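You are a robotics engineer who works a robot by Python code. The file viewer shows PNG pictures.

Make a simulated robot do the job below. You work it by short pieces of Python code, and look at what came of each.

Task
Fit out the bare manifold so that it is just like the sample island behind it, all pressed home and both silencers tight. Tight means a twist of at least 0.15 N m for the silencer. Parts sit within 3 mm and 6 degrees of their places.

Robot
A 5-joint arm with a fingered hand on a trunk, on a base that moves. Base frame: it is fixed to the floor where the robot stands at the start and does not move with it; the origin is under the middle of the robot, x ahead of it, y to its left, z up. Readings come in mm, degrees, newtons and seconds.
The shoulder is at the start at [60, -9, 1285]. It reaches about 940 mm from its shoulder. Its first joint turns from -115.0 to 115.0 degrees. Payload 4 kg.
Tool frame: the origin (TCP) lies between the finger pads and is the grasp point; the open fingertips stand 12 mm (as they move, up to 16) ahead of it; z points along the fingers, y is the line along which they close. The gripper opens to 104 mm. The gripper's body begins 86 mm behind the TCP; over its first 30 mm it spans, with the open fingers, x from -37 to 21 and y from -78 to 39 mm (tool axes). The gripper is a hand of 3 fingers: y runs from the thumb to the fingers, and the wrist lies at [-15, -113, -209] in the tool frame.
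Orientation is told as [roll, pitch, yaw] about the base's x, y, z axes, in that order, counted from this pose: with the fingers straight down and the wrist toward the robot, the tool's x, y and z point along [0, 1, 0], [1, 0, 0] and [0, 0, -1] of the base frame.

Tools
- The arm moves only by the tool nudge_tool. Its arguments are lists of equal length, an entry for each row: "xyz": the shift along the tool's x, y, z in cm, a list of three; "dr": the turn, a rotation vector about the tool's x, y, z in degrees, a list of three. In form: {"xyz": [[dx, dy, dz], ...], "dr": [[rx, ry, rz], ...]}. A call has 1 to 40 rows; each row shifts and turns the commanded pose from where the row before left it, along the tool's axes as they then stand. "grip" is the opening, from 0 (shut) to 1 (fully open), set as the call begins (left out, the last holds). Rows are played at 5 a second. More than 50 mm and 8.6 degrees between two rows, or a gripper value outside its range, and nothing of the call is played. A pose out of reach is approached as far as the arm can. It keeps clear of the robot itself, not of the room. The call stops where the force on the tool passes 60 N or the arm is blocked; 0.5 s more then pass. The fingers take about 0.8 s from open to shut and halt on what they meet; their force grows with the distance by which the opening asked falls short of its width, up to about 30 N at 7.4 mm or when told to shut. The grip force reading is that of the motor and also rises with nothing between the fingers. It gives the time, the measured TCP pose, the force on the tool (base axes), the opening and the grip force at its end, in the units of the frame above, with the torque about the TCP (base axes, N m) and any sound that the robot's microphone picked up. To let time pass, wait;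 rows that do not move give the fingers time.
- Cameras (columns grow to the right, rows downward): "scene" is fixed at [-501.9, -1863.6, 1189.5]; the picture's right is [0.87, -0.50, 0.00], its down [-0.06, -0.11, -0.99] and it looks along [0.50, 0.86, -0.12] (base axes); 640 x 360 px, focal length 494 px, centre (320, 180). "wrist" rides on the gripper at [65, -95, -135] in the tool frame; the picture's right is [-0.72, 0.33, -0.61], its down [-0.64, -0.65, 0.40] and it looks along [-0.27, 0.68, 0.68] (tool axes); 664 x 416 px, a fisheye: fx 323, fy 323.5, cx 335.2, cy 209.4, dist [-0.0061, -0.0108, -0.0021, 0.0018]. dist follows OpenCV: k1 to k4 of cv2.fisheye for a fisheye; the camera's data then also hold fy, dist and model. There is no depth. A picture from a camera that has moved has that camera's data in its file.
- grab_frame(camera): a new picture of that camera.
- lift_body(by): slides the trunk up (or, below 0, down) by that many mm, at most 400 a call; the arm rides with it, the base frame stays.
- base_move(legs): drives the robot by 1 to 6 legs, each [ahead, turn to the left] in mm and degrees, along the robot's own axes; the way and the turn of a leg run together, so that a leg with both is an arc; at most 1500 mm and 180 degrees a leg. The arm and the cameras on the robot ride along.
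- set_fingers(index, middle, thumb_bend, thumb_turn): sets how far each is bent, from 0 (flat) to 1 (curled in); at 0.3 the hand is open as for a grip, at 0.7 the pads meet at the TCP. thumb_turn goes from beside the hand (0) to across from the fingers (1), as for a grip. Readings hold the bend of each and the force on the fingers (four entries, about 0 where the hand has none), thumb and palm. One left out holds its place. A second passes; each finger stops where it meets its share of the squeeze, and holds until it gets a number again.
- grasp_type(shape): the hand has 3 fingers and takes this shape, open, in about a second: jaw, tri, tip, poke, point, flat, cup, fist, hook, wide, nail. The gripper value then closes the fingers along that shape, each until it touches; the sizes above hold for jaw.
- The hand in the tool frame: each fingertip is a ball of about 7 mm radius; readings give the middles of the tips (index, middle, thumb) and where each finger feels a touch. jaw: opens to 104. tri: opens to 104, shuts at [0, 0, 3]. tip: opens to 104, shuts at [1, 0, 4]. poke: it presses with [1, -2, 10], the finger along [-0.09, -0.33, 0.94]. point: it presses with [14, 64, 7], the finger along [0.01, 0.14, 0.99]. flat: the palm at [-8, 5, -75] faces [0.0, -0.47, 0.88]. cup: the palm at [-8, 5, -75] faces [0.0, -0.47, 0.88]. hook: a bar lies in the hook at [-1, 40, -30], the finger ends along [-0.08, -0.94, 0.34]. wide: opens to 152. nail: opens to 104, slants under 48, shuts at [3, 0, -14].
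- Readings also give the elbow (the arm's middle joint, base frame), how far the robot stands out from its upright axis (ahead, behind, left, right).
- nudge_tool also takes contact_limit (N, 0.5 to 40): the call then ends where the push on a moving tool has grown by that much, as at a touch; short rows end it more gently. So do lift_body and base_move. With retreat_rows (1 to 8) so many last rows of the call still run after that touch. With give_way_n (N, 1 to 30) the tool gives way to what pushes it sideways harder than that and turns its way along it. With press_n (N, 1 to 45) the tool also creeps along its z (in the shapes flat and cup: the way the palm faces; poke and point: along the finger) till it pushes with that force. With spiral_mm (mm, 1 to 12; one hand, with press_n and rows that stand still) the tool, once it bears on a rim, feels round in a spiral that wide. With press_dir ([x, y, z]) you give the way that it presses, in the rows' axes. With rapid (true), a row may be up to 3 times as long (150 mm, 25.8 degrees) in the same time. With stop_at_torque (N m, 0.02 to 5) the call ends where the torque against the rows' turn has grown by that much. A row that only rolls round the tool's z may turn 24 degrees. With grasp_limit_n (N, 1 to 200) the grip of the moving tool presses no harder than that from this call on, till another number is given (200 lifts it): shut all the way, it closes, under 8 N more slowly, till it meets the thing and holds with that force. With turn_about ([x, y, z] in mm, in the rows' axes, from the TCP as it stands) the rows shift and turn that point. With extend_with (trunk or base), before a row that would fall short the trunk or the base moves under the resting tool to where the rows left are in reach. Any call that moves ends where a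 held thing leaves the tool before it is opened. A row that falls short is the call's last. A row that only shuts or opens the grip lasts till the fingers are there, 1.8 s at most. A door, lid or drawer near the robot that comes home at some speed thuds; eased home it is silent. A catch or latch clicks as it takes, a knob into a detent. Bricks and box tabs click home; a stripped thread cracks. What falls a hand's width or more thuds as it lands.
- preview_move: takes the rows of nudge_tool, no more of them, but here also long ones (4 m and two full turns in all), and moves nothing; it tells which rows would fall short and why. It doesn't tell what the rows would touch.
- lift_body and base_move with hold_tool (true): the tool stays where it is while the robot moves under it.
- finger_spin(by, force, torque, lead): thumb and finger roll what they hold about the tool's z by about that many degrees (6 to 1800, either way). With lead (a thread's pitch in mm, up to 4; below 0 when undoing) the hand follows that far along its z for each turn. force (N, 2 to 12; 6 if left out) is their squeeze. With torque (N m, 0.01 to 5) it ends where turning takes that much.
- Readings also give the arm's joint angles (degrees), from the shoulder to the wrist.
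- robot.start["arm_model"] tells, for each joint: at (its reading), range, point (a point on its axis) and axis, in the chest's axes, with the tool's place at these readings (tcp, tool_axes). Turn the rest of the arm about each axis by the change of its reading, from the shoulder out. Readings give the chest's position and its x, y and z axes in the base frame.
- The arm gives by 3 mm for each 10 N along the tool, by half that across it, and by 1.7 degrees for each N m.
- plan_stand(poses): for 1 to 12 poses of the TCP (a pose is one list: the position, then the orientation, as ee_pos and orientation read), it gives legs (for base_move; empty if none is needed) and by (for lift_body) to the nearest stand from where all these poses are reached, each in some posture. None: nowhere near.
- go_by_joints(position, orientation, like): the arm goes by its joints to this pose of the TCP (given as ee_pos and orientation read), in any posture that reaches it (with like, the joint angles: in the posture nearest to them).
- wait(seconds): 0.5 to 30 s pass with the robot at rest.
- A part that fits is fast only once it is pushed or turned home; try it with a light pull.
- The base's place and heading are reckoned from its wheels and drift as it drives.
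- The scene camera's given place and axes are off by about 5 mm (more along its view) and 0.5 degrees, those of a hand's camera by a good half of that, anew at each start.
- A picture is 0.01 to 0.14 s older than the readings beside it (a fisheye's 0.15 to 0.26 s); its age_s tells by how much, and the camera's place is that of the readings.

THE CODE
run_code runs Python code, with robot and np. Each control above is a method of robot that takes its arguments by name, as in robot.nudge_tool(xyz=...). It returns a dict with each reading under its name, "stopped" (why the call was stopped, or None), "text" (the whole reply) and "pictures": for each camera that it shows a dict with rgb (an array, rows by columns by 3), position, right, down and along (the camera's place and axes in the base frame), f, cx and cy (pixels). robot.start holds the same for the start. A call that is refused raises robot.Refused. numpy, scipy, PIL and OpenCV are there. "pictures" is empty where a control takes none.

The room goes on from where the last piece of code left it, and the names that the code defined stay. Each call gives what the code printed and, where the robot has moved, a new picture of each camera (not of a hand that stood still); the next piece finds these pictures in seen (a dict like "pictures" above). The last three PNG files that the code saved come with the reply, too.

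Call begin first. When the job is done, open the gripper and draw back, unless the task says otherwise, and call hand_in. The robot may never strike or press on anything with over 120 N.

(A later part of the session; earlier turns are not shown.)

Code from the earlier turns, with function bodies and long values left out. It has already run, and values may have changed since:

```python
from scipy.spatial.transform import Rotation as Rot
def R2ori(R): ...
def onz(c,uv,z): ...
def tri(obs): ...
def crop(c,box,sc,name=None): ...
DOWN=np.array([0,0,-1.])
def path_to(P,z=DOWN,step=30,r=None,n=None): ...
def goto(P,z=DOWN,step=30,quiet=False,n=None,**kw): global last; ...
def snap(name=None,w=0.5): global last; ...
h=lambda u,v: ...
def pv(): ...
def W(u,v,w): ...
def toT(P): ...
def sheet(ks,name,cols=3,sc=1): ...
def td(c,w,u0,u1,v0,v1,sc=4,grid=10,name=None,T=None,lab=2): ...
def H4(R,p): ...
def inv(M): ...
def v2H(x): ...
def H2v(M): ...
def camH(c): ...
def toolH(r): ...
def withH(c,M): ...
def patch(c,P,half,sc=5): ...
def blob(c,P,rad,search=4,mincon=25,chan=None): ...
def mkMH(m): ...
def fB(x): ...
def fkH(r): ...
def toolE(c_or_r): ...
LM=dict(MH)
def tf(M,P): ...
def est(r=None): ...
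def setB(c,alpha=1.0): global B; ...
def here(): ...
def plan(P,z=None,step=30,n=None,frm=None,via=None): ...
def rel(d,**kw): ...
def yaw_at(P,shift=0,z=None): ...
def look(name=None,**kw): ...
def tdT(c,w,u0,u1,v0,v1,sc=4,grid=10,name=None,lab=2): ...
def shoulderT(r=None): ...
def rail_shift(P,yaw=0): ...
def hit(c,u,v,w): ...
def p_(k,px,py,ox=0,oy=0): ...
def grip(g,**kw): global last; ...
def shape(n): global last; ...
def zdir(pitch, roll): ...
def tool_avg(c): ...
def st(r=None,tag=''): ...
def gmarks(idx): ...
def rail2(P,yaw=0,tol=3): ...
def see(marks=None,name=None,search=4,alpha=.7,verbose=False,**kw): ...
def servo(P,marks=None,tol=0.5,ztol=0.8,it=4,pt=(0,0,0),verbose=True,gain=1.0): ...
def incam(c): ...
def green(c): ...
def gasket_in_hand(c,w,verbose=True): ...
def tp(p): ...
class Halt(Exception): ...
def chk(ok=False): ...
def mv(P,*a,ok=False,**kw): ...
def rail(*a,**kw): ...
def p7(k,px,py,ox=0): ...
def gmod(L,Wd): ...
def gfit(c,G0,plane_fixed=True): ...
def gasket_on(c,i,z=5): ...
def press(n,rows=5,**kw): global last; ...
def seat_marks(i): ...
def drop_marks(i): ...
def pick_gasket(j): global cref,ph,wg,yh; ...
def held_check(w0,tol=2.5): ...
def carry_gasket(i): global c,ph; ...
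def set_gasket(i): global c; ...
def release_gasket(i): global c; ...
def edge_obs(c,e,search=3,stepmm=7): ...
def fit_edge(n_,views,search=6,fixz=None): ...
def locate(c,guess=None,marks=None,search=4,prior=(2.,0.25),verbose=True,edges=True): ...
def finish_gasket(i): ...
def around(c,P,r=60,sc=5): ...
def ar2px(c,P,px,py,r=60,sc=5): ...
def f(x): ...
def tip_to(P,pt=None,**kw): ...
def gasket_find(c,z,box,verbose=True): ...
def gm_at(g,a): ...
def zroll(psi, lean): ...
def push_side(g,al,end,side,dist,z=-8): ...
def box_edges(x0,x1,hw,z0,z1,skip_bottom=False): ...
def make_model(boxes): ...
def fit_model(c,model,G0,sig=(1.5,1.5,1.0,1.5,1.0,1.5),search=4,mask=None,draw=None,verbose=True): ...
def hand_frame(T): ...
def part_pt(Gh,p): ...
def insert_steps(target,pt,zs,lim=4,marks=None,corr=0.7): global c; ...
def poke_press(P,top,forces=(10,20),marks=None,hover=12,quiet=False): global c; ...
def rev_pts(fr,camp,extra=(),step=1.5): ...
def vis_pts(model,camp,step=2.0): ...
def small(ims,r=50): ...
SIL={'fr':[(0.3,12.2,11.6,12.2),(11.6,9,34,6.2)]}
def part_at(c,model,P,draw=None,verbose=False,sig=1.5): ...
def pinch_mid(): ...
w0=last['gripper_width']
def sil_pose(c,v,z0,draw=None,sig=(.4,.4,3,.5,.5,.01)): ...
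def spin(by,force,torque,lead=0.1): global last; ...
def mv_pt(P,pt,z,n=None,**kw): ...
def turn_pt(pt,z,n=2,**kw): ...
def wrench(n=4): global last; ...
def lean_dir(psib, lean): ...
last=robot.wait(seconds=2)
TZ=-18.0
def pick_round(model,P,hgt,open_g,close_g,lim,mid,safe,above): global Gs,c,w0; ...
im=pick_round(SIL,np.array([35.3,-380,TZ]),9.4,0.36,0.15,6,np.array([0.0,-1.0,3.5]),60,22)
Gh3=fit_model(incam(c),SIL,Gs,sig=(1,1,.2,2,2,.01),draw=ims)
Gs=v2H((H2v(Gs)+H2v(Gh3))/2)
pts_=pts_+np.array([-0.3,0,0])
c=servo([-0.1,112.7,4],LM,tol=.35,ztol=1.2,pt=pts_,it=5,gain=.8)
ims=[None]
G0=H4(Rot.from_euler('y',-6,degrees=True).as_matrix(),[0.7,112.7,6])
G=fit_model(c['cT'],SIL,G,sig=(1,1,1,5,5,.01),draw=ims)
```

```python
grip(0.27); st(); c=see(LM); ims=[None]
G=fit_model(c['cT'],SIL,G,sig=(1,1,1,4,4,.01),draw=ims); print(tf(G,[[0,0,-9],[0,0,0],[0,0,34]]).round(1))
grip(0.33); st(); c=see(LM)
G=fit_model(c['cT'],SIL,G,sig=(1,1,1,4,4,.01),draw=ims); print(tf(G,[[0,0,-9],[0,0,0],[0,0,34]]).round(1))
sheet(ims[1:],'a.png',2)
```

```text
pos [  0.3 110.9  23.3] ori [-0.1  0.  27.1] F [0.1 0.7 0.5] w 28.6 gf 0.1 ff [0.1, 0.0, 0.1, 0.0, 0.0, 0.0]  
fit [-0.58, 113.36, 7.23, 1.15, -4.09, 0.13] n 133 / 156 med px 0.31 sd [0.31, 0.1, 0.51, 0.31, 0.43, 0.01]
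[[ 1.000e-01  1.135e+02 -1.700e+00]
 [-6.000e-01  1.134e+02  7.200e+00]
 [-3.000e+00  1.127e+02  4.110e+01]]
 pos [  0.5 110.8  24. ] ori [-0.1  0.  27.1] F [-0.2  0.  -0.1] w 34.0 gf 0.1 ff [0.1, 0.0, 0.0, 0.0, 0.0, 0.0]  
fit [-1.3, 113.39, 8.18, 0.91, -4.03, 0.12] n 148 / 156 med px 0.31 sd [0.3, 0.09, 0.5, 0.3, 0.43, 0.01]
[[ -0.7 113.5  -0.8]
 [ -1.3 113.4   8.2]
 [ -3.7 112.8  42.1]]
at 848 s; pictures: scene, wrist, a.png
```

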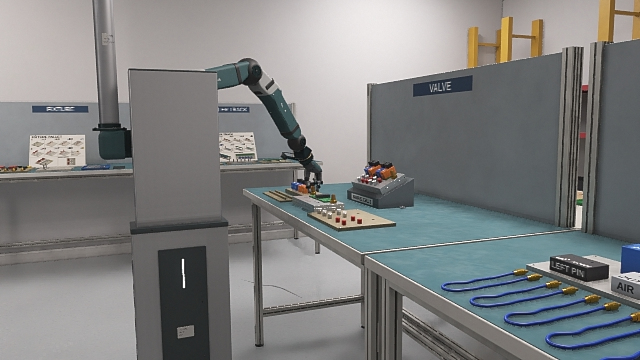

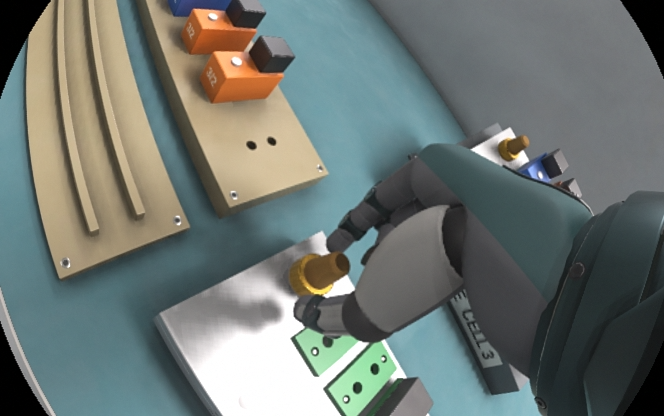

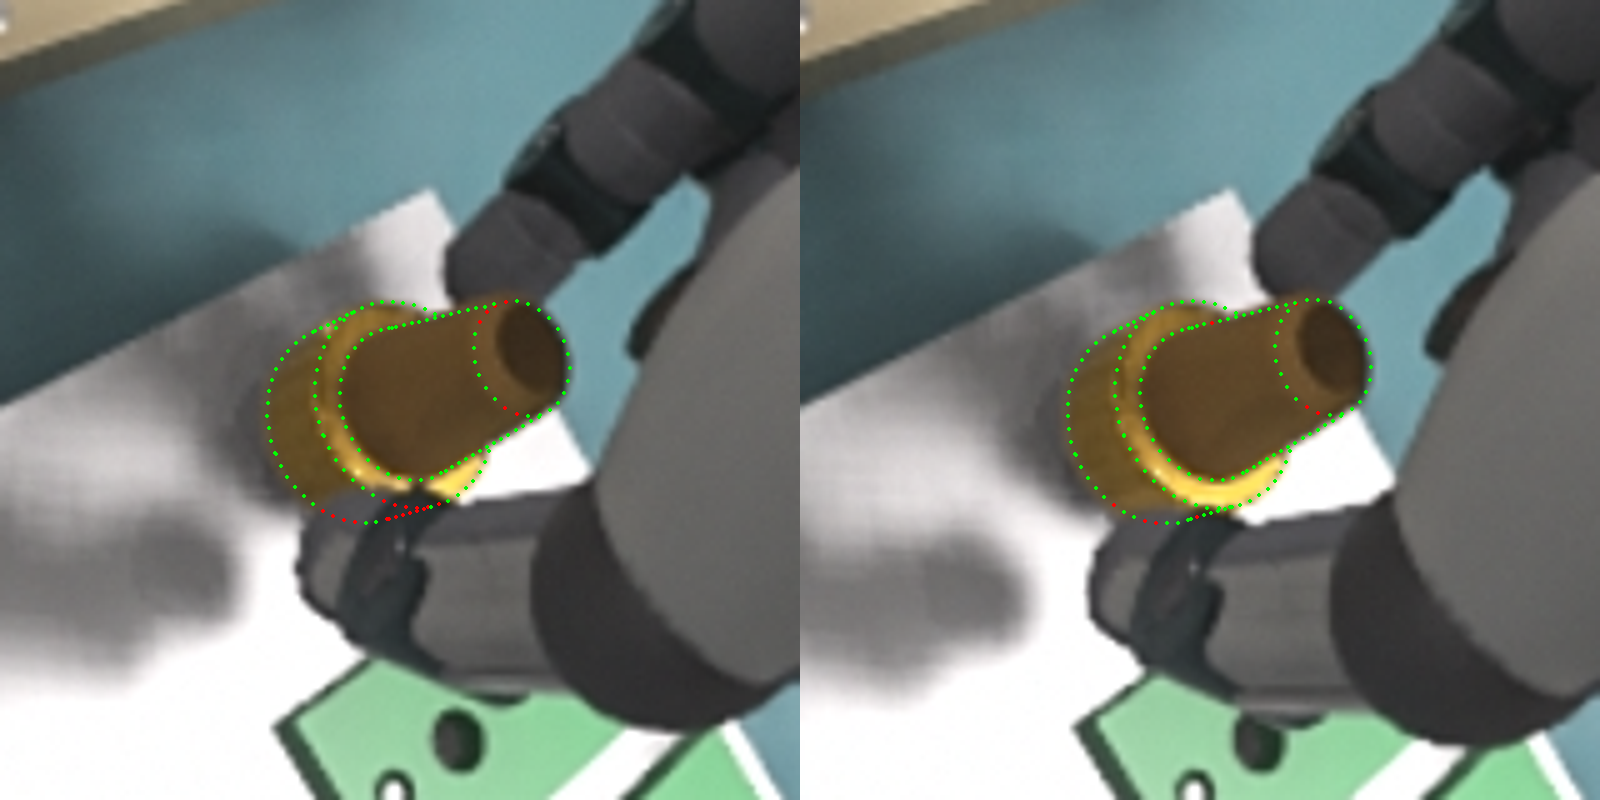

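```python
mid=np.array([0.0,-0.8,3.6])
rel([0,1.2,-7.5],step=1.5); c=servo([-0.3,112.8,12],LM,tol=.5,ztol=.7,pt=mid,gain=.8)
ims=[None]; G=fit_model(c['cT'],SIL,H4(G[:3,:3],[-0.3,112.8,6.5]),sig=(.4,.4,1.5,4,4,.01),draw=ims)
grip(0.15,grasp_limit_n=4); st(); c=see(LM); st()
G=fit_model(c['cT'],SIL,H4(G[:3,:3],[-0.1,112.8,6.5]),sig=(.4,.4,1.5,4,4,.01),draw=ims)
sheet(ims[1:],'a.png',2)
```

```text
servo n 0 err [-1.36  0.94  0.26] ori [-1.900e-01  1.000e-02  2.717e+01]
  servo n 0 err [ 0.42  0.2  -0.51] ori [-8.000e-02  1.000e-02  2.722e+01]
fit [-0.8, 113.38, 7.77, 0.81, -4.71, 0.11] n 146 / 156 med px 0.28 sd [0.25, 0.08, 0.42, 0.28, 0.46, 0.01]
 pos [1.00e-01 1.13e+02 1.57e+01] ori [ 0.1  0.  27.2] F [-0.1  0.   0.2] w 24.5 gf 4.0 ff [2.3, 0.0, 0.0, 0.0, 2.6, 0.0]  {'touch': [[0.0, 12.0, 3.5], None, [0.3, -12.8, 2.7]]}
 pos [  0.  113.1  16.1] ori [ 0.1  0.  27.2] F [-0.3  0.4 -0.2] w 24.4 gf 4.0 ff [2.4, 0.0, 0.0, 0.0, 2.5, 0.0]  {'touch': [[-0.2, 10.7, 3.8], None, [0.0, -13.2, 2.9]]}
fit [-0.75, 113.16, 7.43, 0.38, -4.21, 0.09] n 127 / 156 med px 0.34 sd [0.26, 0.1, 0.45, 0.31, 0.45, 0.01]
at 852 s; pictures: scene, wrist, a.png
```

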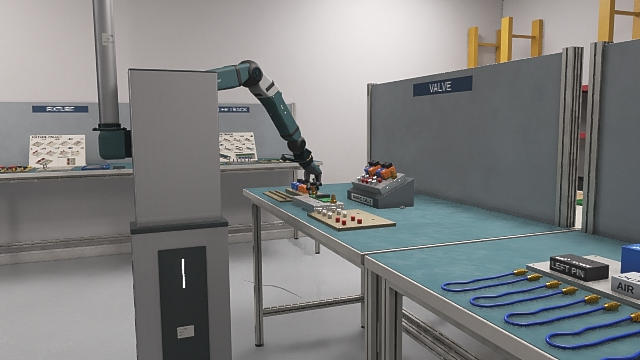

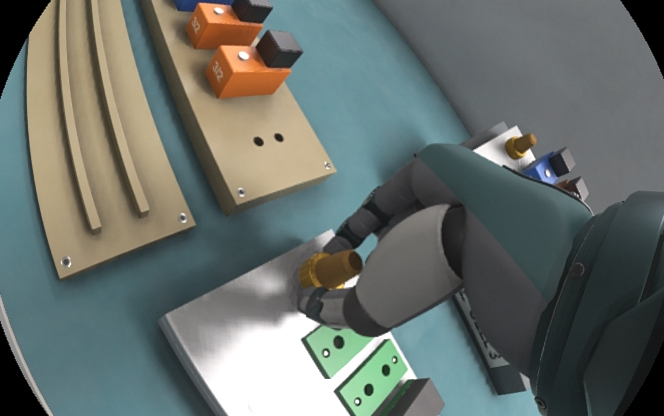

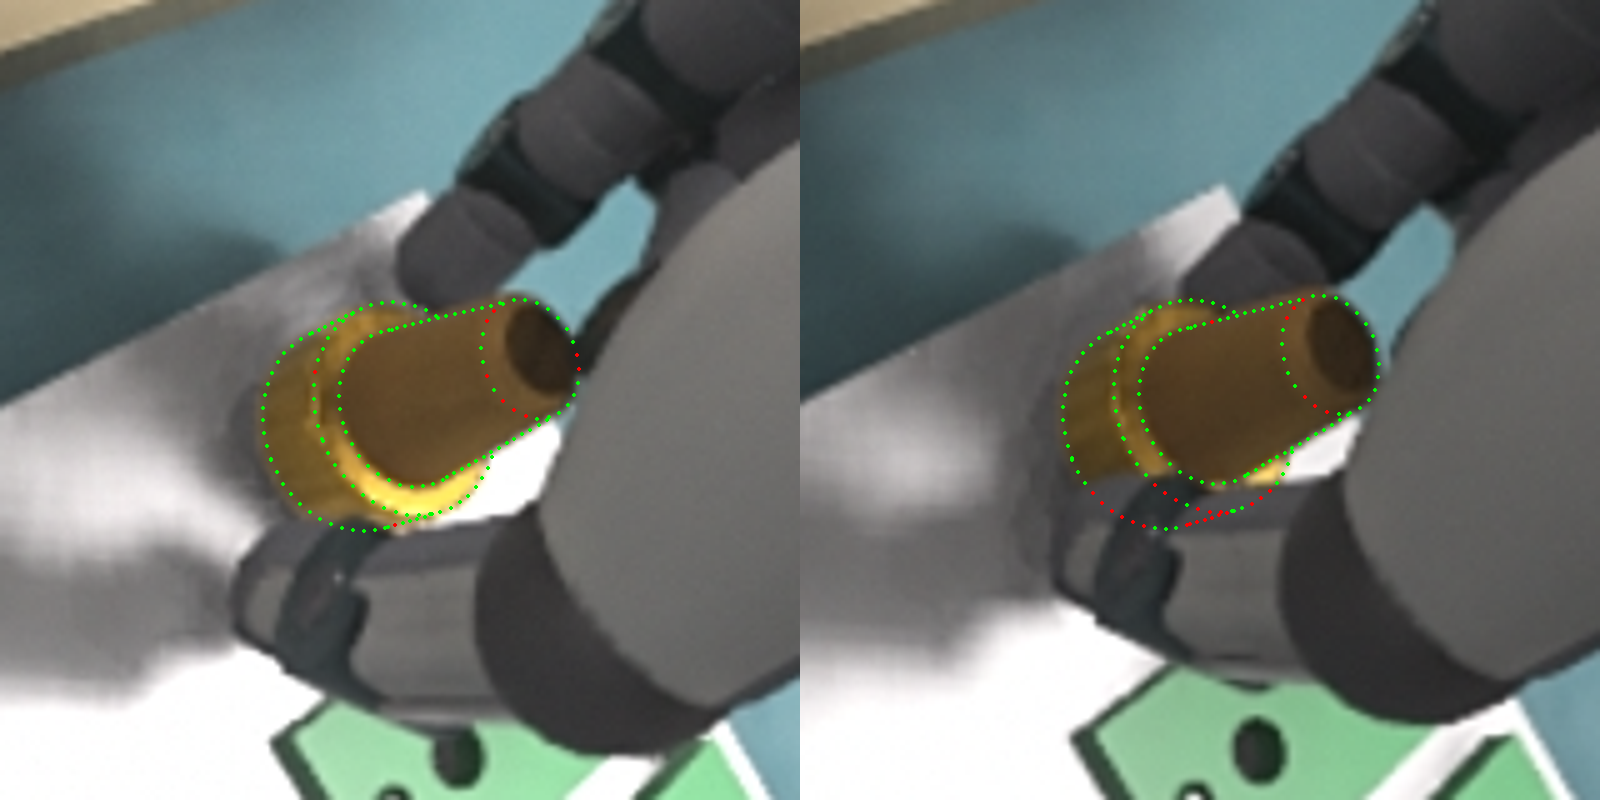

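```python
stem=tf(inv(c['T']),[-0.1,112.8,0.0])
turn_pt(stem,zdir(-3.5,0.3),n=4); F,M=wrench(2); print(F.round(1),M.round(3))
c=see(LM); ims=[None]; G=fit_model(c['cT'],SIL,H4(np.eye(3),[-0.1,112.8,6.5]),sig=(.4,.4,1.5,4,4,.01),draw=ims)
press(2,6); st()
c=see(LM); G=fit_model(c['cT'],SIL,H4(np.eye(3),[-0.1,112.8,6.0]),sig=(.4,.4,1.5,4,4,.01),draw=ims); st()
sheet(ims[1:],'a.png',2)
```

```text
[-0.6 -0.1  1.5] [-0.024 -0.009  0.   ]
fit [-0.34, 112.64, 6.19, -0.17, -1.95, -0.0] n 136 / 156 med px 0.39 sd [0.27, 0.1, 0.45, 0.31, 0.53, 0.01]
 pos [  0.6 113.3  15.3] ori [ 1.8  2.8 24.6] F [-0.2 -0.4  1.5] w 24.1 gf 4.0 ff [2.7, 0.0, 0.0, 0.0, 3.0, 0.0]  {'touch': [[0.1, 10.6, 4.0], None, [0.1, -13.7, 1.7]]}
fit [-0.25, 112.79, 6.11, 0.16, -2.42, 0.0] n 133 / 156 med px 0.38 sd [0.27, 0.1, 0.46, 0.31, 0.5, 0.01]
 pos [  0.5 113.4  15.2] ori [ 1.8  2.8 24.6] F [-0.2 -0.4  1.8] w 24.1 gf 3.9 ff [2.8, 0.1, 0.0, 0.0, 3.2, 0.0]  {'touch': [[0.3, 11.1, 4.1], None, [0.5, -14.8, 1.8]]}
at 857 s; pictures: scene, wrist, a.png
```

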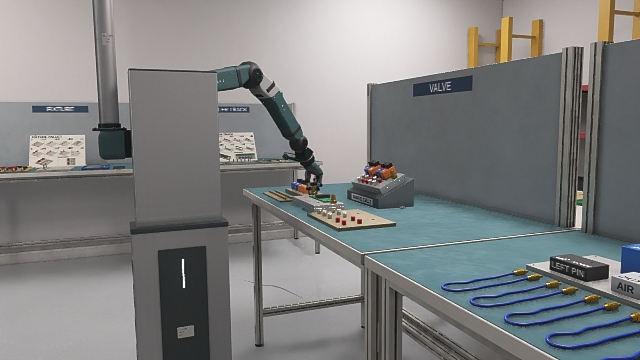

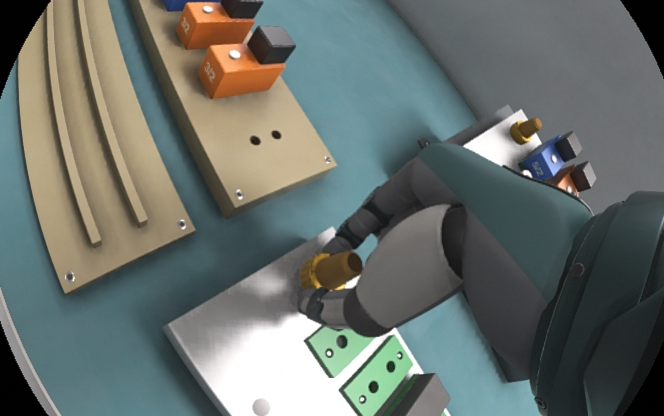

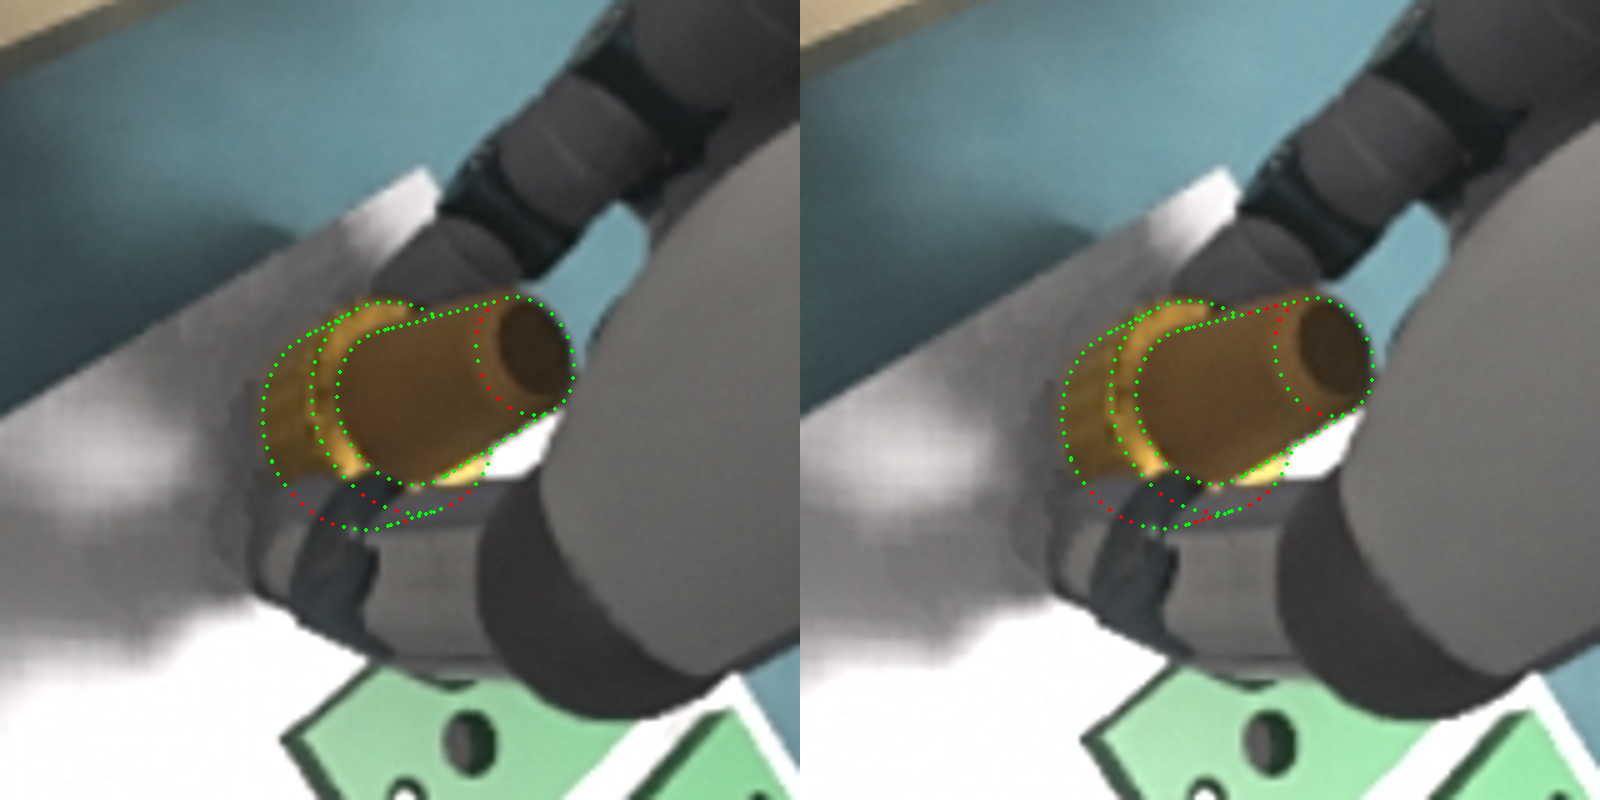

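```python
grip(0.30); turn_pt(mid,DOWN,n=3); c=servo([-0.1,112.7,11.2],LM,tol=.5,ztol=.7,pt=mid,gain=.8,verbose=False)
ims=[None]; G=fit_model(c['cT'],SIL,H4(np.eye(3),[-0.1,112.8,6.0]),sig=(.4,.4,1.5,4,4,.01),draw=ims)
spin(180,5,0.04,lead=2)
c=see(LM); G=fit_model(c['cT'],SIL,H4(np.eye(3),[-0.1,112.8,5.0]),sig=(.4,.4,1.5,4,4,.01),draw=ims); print(c['T'][:3,3])
sheet(ims[1:],'a.png',2)
```

```text
fit [-0.69, 113.16, 6.97, 0.46, -3.47, 0.0] n 143 / 155 med px 0.36 sd [0.27, 0.09, 0.4, 0.3, 0.48, 0.01]
{'stopped': None, 'moment': [0.01, 0.01, -0.03], 'gripper_width': 27.8, 'fingers rolled': 178.0, 'strokes': 6}
fit [-0.72, 113.12, 6.15, 0.26, -3.58, 0.0] n 144 / 156 med px 0.37 sd [0.27, 0.1, 0.41, 0.33, 0.5, 0.01]
[  1.21363368 112.57423508  14.40121293]
at 877 s; pictures: scene, wrist, a.png
```

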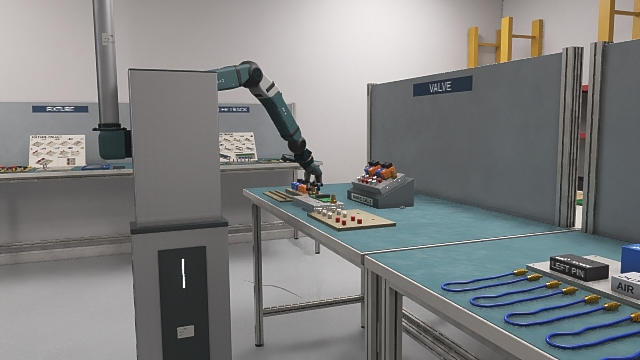

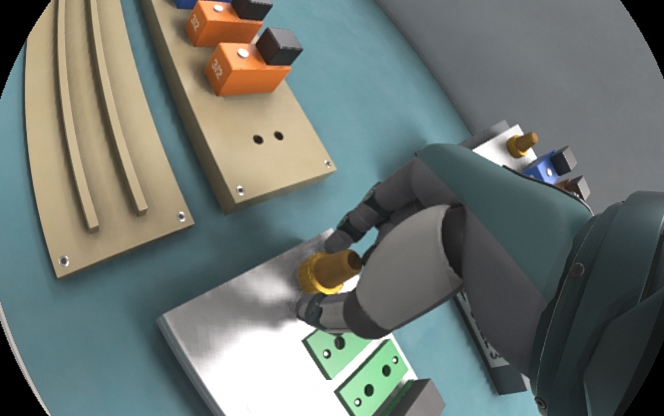

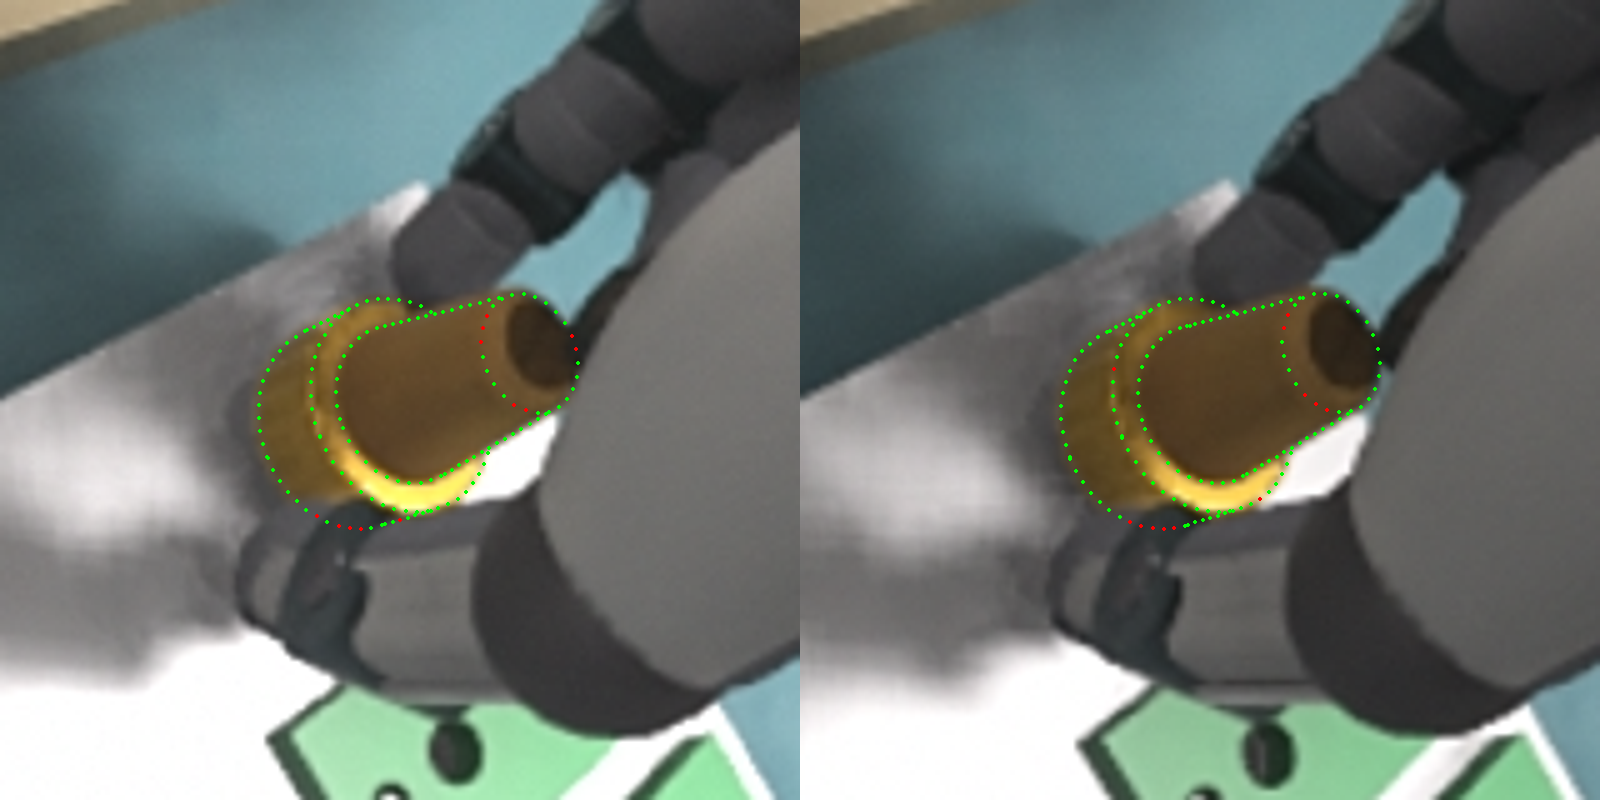

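```python
c=servo([-0.1,112.7,9.8],LM,tol=.5,ztol=.5,pt=mid,gain=.8,verbose=False)
ims=[None]
for z_ in (4,2):
    spin(360,6,0.04); c=see(LM); G=fit_model(c['cT'],SIL,H4(np.eye(3),[-0.1,112.8,z_]),sig=(.4,.4,1.5,4,4,.01),draw=ims); print(c['T'][:3,3])
    if last['stopped']: break
sheet(ims[1:],'a.png',2)
```

```text
{'stopped': 'the twist at the wrist rose to the torque asked for', 'moment': [-0.02, -0.01, -0.04], 'gripper_width': 24.0, 'fingers rolled': 38.0, 'strokes': 1}
fit [-0.38, 113.14, 5.65, 0.49, -3.54, 0.0] n 139 / 156 med px 0.38 sd [0.27, 0.1, 0.41, 0.34, 0.57, 0.01]
[  0.38110894 113.23639937  13.1291646 ]
{'stopped': None, 'moment': [-0.01, 0.0, 0.0], 'gripper_width': 27.2, 'fingers rolled': 358.0, 'strokes': 11}
fit [-0.55, 113.0, 3.91, 0.3, -3.09, 0.0] n 139 / 155 med px 0.38 sd [0.27, 0.1, 0.41, 0.3, 0.54, 0.01]
[  0.65027181 112.80495439  13.15741959]
at 911 s; pictures: scene, wrist, a.png
```

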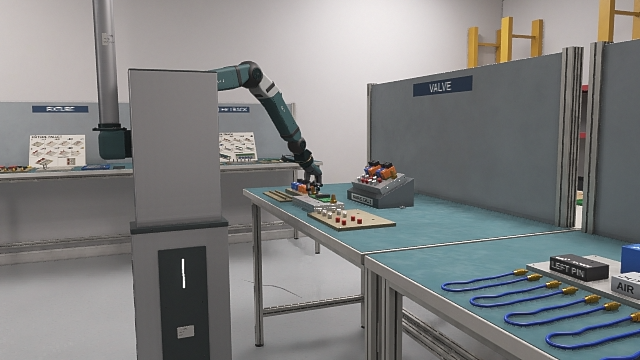

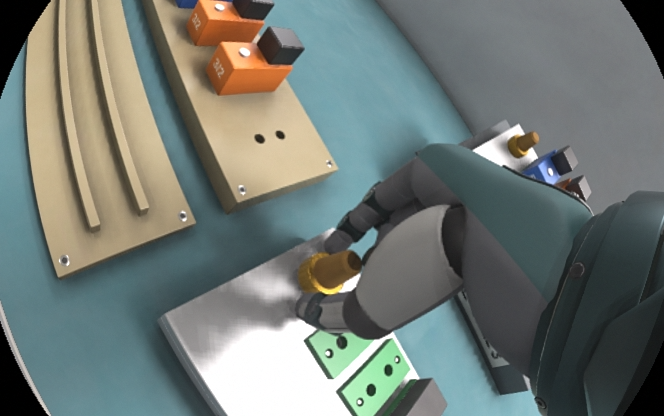

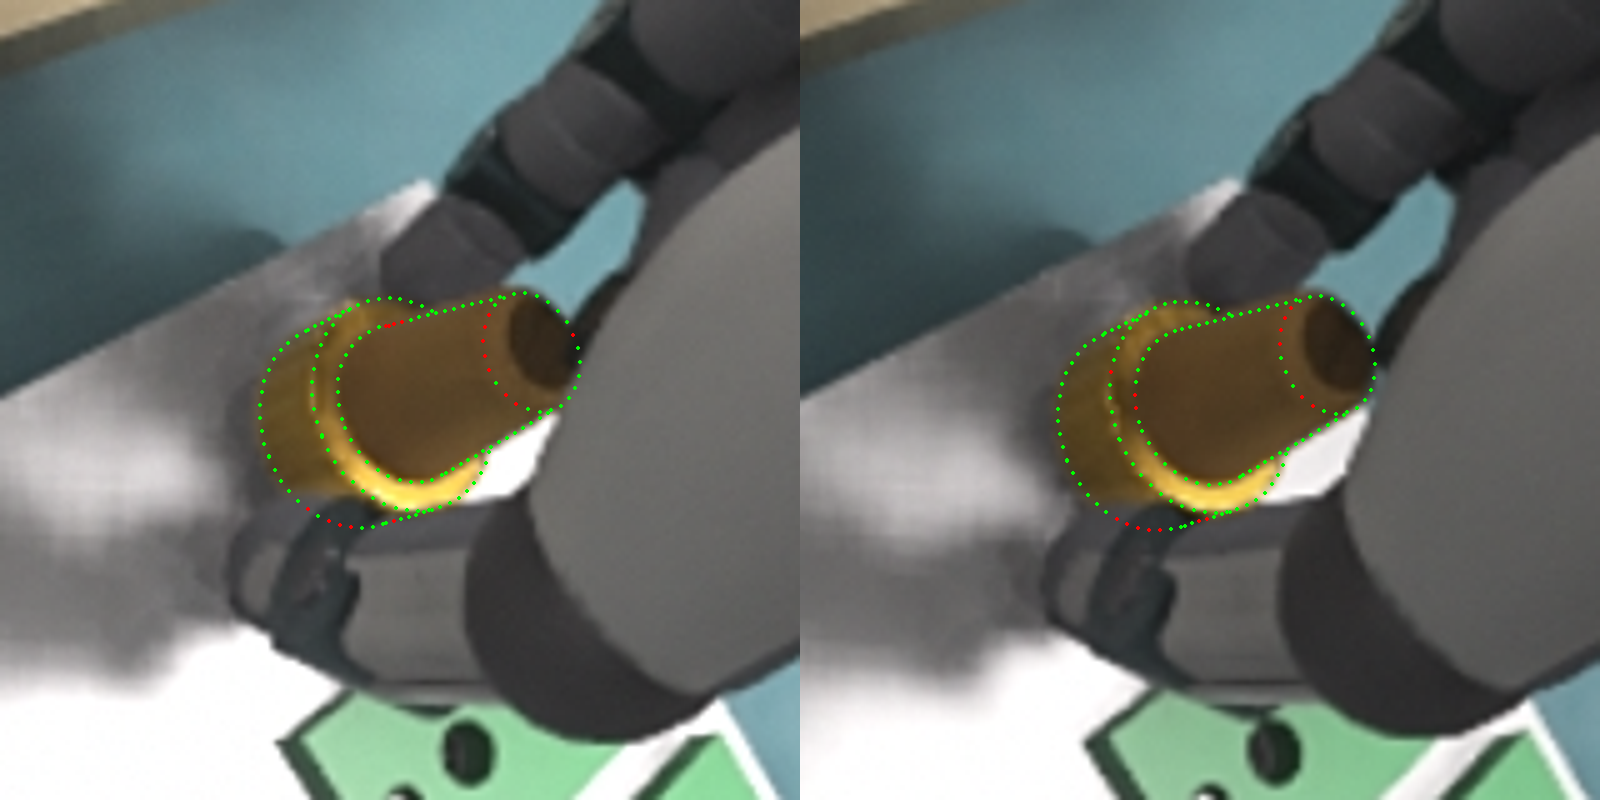

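```python
import inspect
c=see(LM); ims=[None]; G=sil_pose(c,112.7,3.5,ims,sig=(.4,.4,3,.01,.01,.01)); print(H2v(G).round(2), tf(c['T'],[0,-0.8,3.6]).round(2))
spin(720,6,0.1)
c=see(LM); G=sil_pose(c,112.7,2.0,ims,sig=(.4,.4,3,.01,.01,.01)); print(H2v(G).round(2), tf(c['T'],[0,-0.8,3.6]).round(2))
print(last['text'])
sheet(ims[1:],'a.png',2)
```

```text
fit [-0.46, 112.85, 2.55, 0.0, -0.0, -0.0] n 136 / 155 med px 0.45 sd [0.28, 0.07, 0.37, 0.01, 0.01, 0.01]
[ -0.46 112.85   2.55   0.    -0.    -0.  ] [ -0.14 112.65   9.44]
{'stopped': 'it turns too hard, or the strokes slip, at about 0.03 N m', 'moment': [0.01, 0.02, 0.02], 'gripper_width': 43.7, 'fingers rolled': 525.0, 'strokes': 14}
fit [-1.13, 112.94, 1.06, -0.0, -0.0, 0.0] n 144 / 155 med px 0.49 sd [0.3, 0.07, 0.38, 0.01, 0.01, 0.01]
[ -1.13 112.94   1.06  -0.    -0.     0.  ] [ -0.6  114.46   9.67]
clock: 972.2
ee_pos: [535.8, -32.7, 903.6]
orientation: [-1.6, 0.0, 21.0]
ft_force: [0.9, 0.6, -0.5]
mean force: [-0.33, 0.19, -0.07]
moment: [0.01, -0.05, 0.02]
gripper_width: 43.7
grip_force: 0.0
shape: tip
bend: [0.54, 0.93, 0.53, 1.0]
finger forces: [0.1, 0.1, 0.0, 0.0, 0.1, 0.0]
fingertips: [[0.4, 28.4, 4.0], [-9.3, -3.7, -46.8], [-0.2, -29.4, 2.9]]
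joint angles: [63.8, 68.8, 0.0, 74.1, 0.0, 0.1, -2.6]
elbow: [202.3, -160.3, 1374.4]
trunk travel left (down, up): [-798.0, 192.0]
robot x, y, heading: [-119.1, -329.2, 82.9]
stands out: [415.0, 286.0, 326.0, 657.0]
chest position: [-117.7, -328.3, 1284.2]
chest axes: [[0.1248, 0.9922, 0.0], [-0.9922, 0.1248, 0.0001], [0.0001, 0.0, 1.0]]
at 972 s; pictures: scene, wrist, a.png
```

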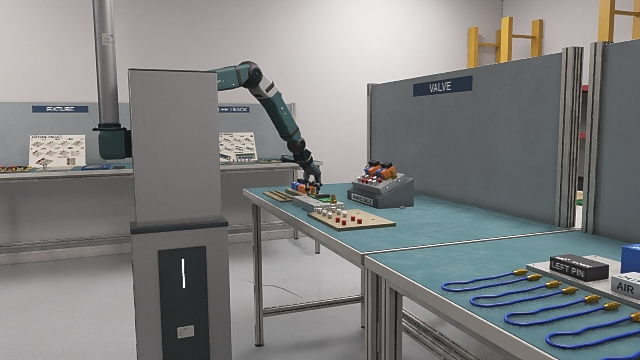

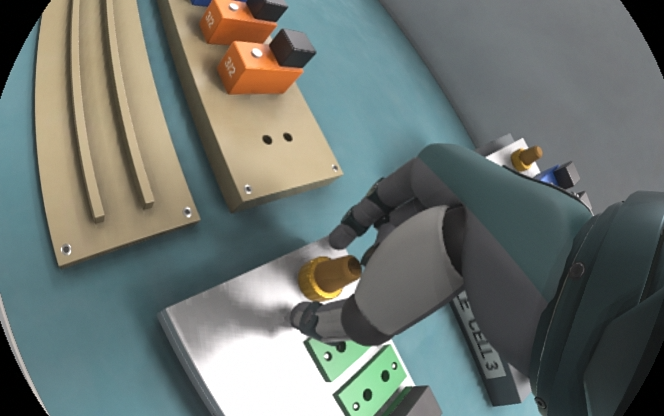

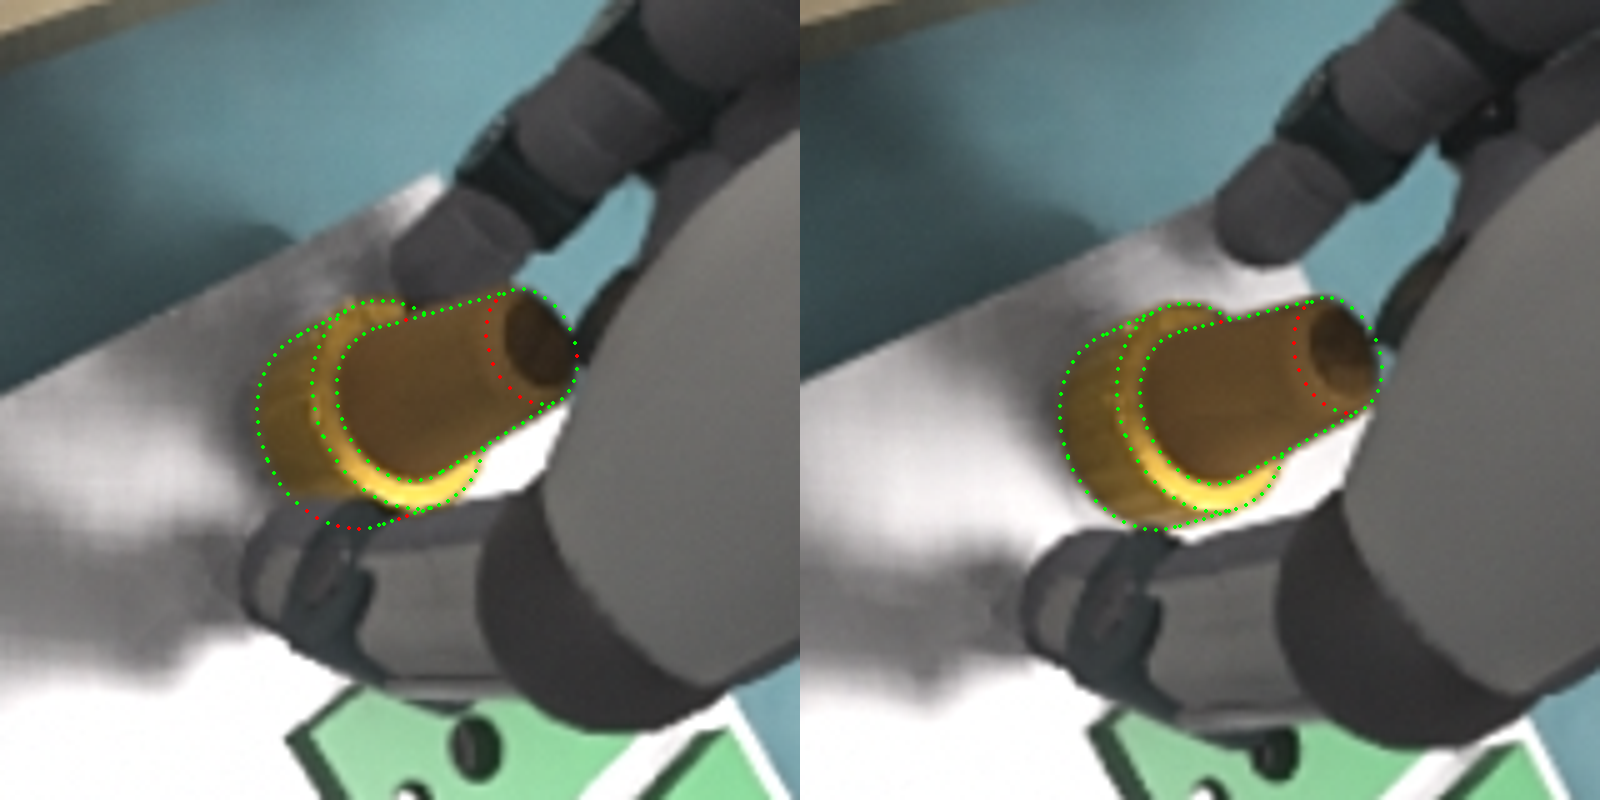

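```python
G=sil_pose(c,112.7,0.5,None,sig=(.01,.01,3,.01,.01,.01))
grip(0.33,grasp_limit_n=25); rel([0,0,2]); AX=[-0.1,112.7,9.2]; mid=[0,-0.8,3.6]; psib=yaw_at(AX,z=DOWN); print(psib)
turn_pt(mid,lean_dir(psib,-7),n=3); c=servo(AX,LM,pt=mid,tol=.4,ztol=.5,gain=.8); F0_,M0=wrench(5); print(F0_,M0); st()
ims=[None]; G=sil_pose(c,112.7,0.5,ims,sig=(.01,.01,3,.01,.01,.01)); sheet(ims[1:],'a.png',1)
```

```text
fit [-0.1, 112.7, -0.29, -0.0, -0.0, 0.0] n 151 / 155 med px 0.56 sd [0.01, 0.01, 0.09, 0.01, 0.01, 0.01]
27.237166201111716
  servo n 0 err [ 0.15 -2.1  -3.02] ori [-8.93  0.24 39.57]
  servo n 0 err [ 0.54 -0.77 -1.34] ori [-8.97  0.25 39.52]
  servo n 0 err [-0.39  0.29  0.65] ori [-8.97  0.16 39.55]
  servo n 0 err [-0.26  0.36  0.6 ] ori [-8.99  0.19 39.53]
  servo n 0 err [ 0.74  0.13 -0.2 ] ori [-8.96  0.28 39.5 ]
[0.02739551 0.00612257 0.12      ] [-0.01275594  0.00415765  0.01      ]
 pos [ -0.4 113.5  12.9] ori [-8.6  0.2 39.5] F [-0.2 -0.2  0.1] w 34.6 gf 0.0 ff [0.0, 0.1, 0.0, 0.0, 0.0, 0.0]  
fit [-0.1, 112.7, -0.38, -0.0, -0.0, 0.0] n 135 / 155 med px 0.53 sd [0.01, 0.01, 0.09, 0.01, 0.01, 0.01]
at 982 s; pictures: scene, wrist, a.png
```

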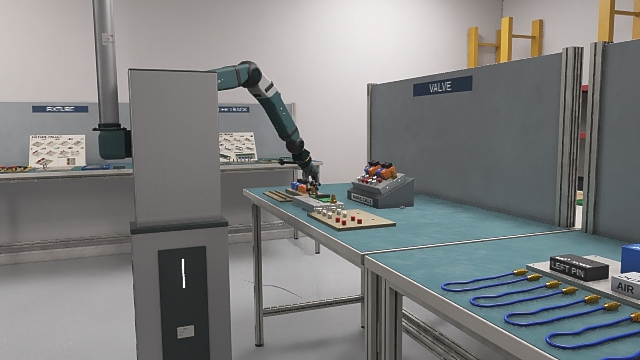

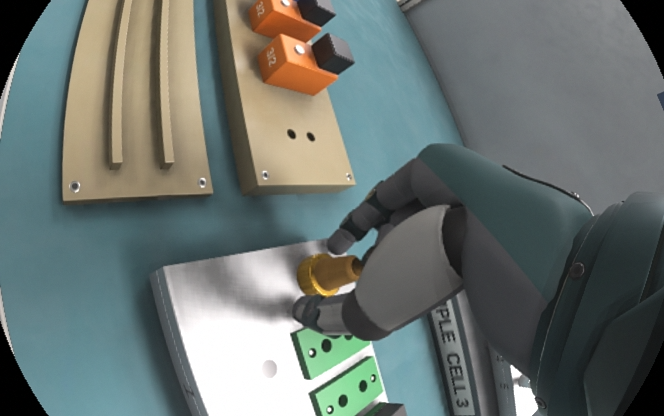

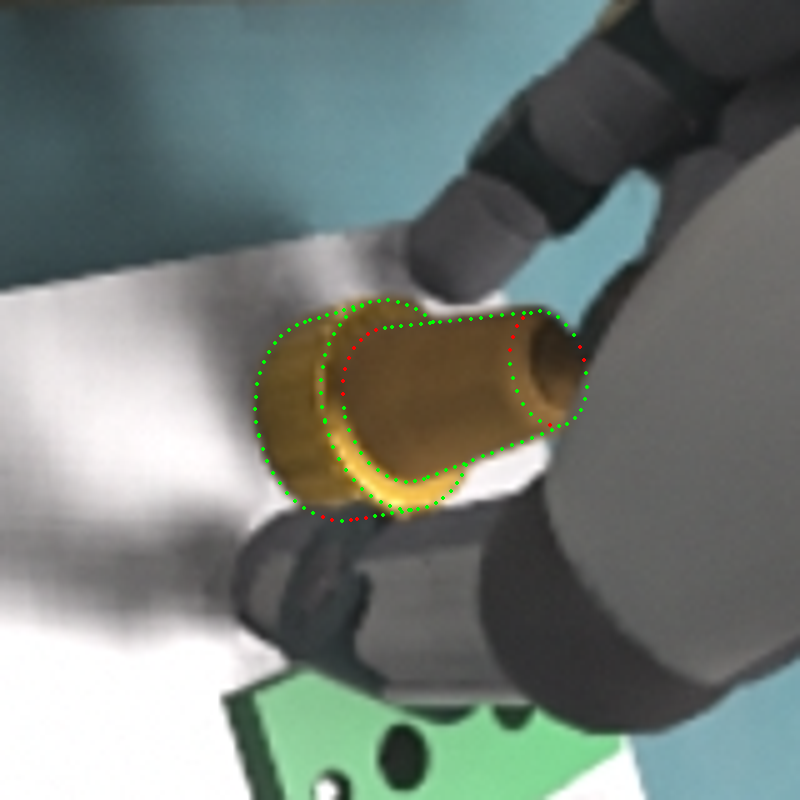

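```python
grip(0.08,grasp_limit_n=25); st(); F,M=wrench(); print('grip',F.round(1),(M-M0).round(3))
for ln in [-5.5,-4,-2.5,-1.6,-0.8,0,0.8,1.6,2.4,3.2,4,5,6]:
    turn_pt(mid,lean_dir(psib,ln)); F,M=wrench(3); print(ln,F.round(1),(M-M0).round(3),last['gripper_width'],last['grip_force'],last.get('heard'),R2ori(here()[:3,:3]).round(1))
    if (M-M0)[2]>0.2 or np.linalg.norm(F)>15: break
```

```text
pos [ -0.4 112.8  12.8] ori [-8.7  0.1 39.4] F [-0.4 -0.9  0.2] w 21.5 gf 25.5 ff [21.6, 0.0, 0.0, 0.1, 23.0, 0.1]  {'touch': [[1.7, 12.2, 3.2], None, [1.8, -12.8, 2.1]]}
grip [-1.8 -1.9 -0.1] [ 0.022 -0.018  0.005]
-5.5 [-0.5 -2.5  0.1] [ 0.003 -0.026  0.077] 20.1 25.2 None [-7.2  0.1 37.4]
-4 [-1.3 -3.7 -0. ] [ 0.014 -0.011  0.093] 20.0 25.2 None [-5.7  0.1 35.4]
-2.5 [-2.2 -3.3  0.1] [-0.019  0.005  0.097] 20.0 25.1 None [-4.1  0.  33.1]
-1.6 [-2.3 -3.2 -0.1] [-0.016  0.005  0.143] 20.0 24.8 None [-3.3  0.1 31.8]
-0.8 [-0.9 -3.5  0. ] [-0.011 -0.025  0.1  ] 19.8 25.2 None [-2.7  0.  30.9]
0 [-2.3 -3.5  0. ] [-0.01  -0.011  0.14 ] 19.8 25.3 None [-1.8  0.  29.8]
0.8 [-2.5 -3.4 -0.1] [-0.045 -0.003  0.13 ] 19.8 25.1 None [-0.9  0.1 28.8]
1.6 [-2.5 -1.9  0. ] [-0.007 -0.007  0.113] 19.8 24.9 None [-0.1 -0.1 27.5]
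2.4 [-2.4 -2.9  0. ] [-0.043 -0.013  0.117] 19.8 25.3 None [ 0.8  0.  26.2]
3.2 [-2.5 -2.   0.1] [-0.016 -0.012  0.163] 19.8 24.6 None [ 1.4  0.  25.4]
4 [-3.7 -3.   0.3] [-0.027 -0.01   0.163] 19.8 25.0 None [ 2.2 -0.1 24.2]
5 [-3.  -0.8 -0. ] [-0.037 -0.012  0.17 ] 19.8 24.7 None [ 3.2 -0.2 22.9]
6 [-2.6  0.4  0.3] [-0.032 -0.021  0.18 ] 20.2 24.9 None [ 4.1 -0.3 21.5]
at 1013 s; pictures: scene, wrist
```

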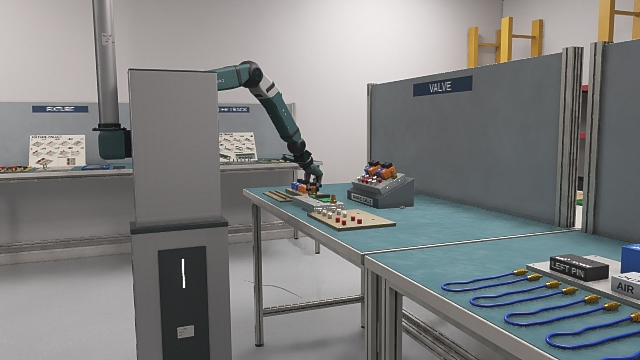

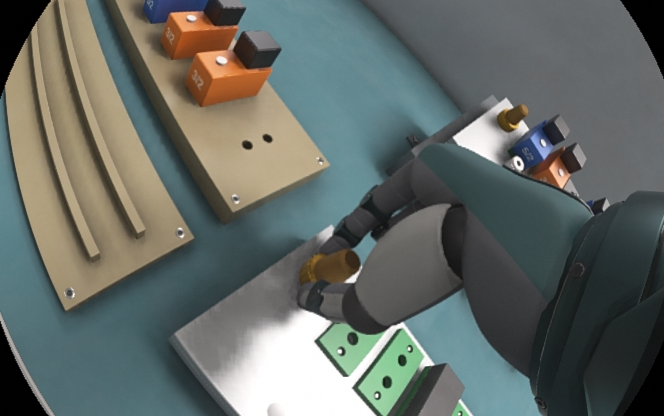

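```python
F,M=wrench(6); print('hold',F.round(1),(M-M0).round(3))
grip(0.33,grasp_limit_n=25); rel([0,0,1.5]); 
turn_pt(mid,lean_dir(psib,-4),n=3); c=servo(AX,LM,pt=mid,tol=.45,ztol=.6,gain=.8); F0_,M0=wrench(8); print(F0_,M0); st()
grip(0.08,grasp_limit_n=25); st(); F,M=wrench(); print('grip',F.round(1),(M-M0).round(3))
for ln in [-3,-2,-1,0,1,2,3,4,5,6]:
    turn_pt(mid,lean_dir(psib,ln)); F,M=wrench(5); print(ln,F.round(1),(M-M0).round(3),last['gripper_width'],last['grip_force'],last.get('heard'),R2ori(here()[:3,:3]).round(1))
    if (M-M0)[2]>0.215 or np.linalg.norm(F)>15: break
```

```text
hold [-2.6  0.6  0.1] [-0.015 -0.002  0.188]
  servo n 0 err [ 0.85 -0.38 -2.07] ori [-5.76  0.13 35.12]
  servo n 0 err [-0.14 -0.09  0.09] ori [-5.74  0.11 35.08]
[-0.08789256  0.07143545  0.11375   ] [ 0.00160903 -0.00228551  0.00125   ]
 pos [  0.7 113.7  12.8] ori [-5.4  0.2 35.1] F [-0.2 -0.2  0.2] w 36.4 gf 0.1 ff [0.0, 0.0, 0.0, 0.0, 0.0, 0.0]  
 pos [ -0.7 113.3  11.7] ori [-5.4  0.2 35.1] F [-0.4 -1.1  0.2] w 21.1 gf 24.3 ff [20.6, 0.0, 0.0, 0.0, 22.2, 0.1]  {'touch': [[1.0, 10.6, 2.7], None, [-0.3, -13.1, 2.0]]}
grip [-1.8 -1.7  0.1] [-0.012  0.023  0.031]
-3 [-0.3 -2.4  0. ] [-0.02  -0.007  0.053] 21.2 25.1 None [-4.6  0.1 33.8]
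-2 [-0.4 -3.   0. ] [0.002 0.007 0.099] 20.7 25.3 None [-3.6 -0.1 32.5]
-1 [ 0.7 -6.5 -0. ] [-0.03  -0.008  0.139] 19.2 24.1 None [-2.6 -0.2 31.3]
0 [-0.1 -5.6  0.1] [-0.025  0.007  0.217] 19.2 24.8 None [-1.8 -0.1 30. ]
at 1041 s; pictures: scene, wrist
```

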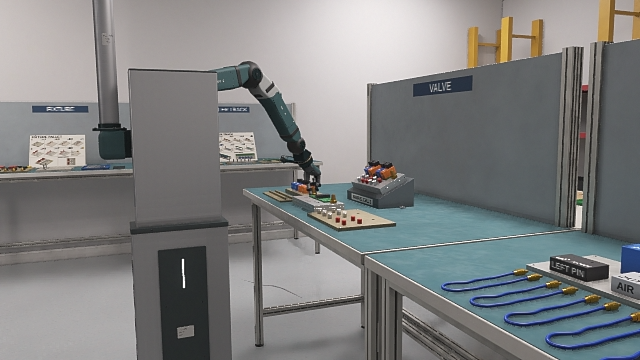

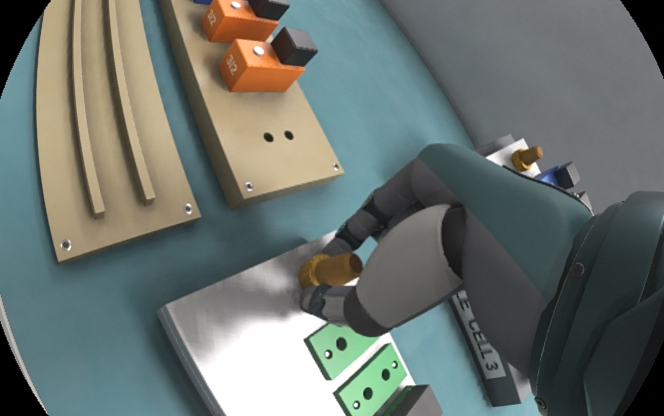

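```python
F,M=wrench(8); print('hold',F.round(1),(M-M0).round(3))
grip(0.36,grasp_limit_n=25); rel([0,0,5],step=2); mv([here()[0,3],here()[1,3],60],z=DOWN,step=8)
LM.pop('sL',None)
mv([-40,60,70],z=DOWN,step=20)
c=see(LM,search=6,alpha=1,verbose=True)
ims=[None]; G=sil_pose(c,112.7,0,ims,sig=(.01,.01,3,3,3,.01)); sheet(ims[1:],'a.png',1)
print(LM.keys()); print(shoulderT())
```

```text
hold [ 0.7 -5.9  0.1] [-0.008 -0.015  0.188]
loc n 2 edges 9 med 0.03 pos [-39.03  60.81  69.28] ori [-1.68 -0.36 26.93] corr [-0.05  0.08  0.18 -0.08 -0.    0.05] sd [0.14 0.1  0.24]
fit [-0.1, 112.7, 0.52, -0.25, -2.41, 0.0] n 154 / 157 med px 0.38 sd [0.01, 0.01, 0.26, 0.25, 0.54, 0.01]
dict_keys(['f1', 'r1', 'f2', 'r2', 'f3', 'r3', 'f4', 'r4', 'f5', 'r5'])
(array([-602.83062783, -215.14084207,  395.41522782]), array([-2.55046064e-02,  9.99692650e-01, -1.00000000e-04]))
at 1051 s; pictures: scene, wrist, a.png
```

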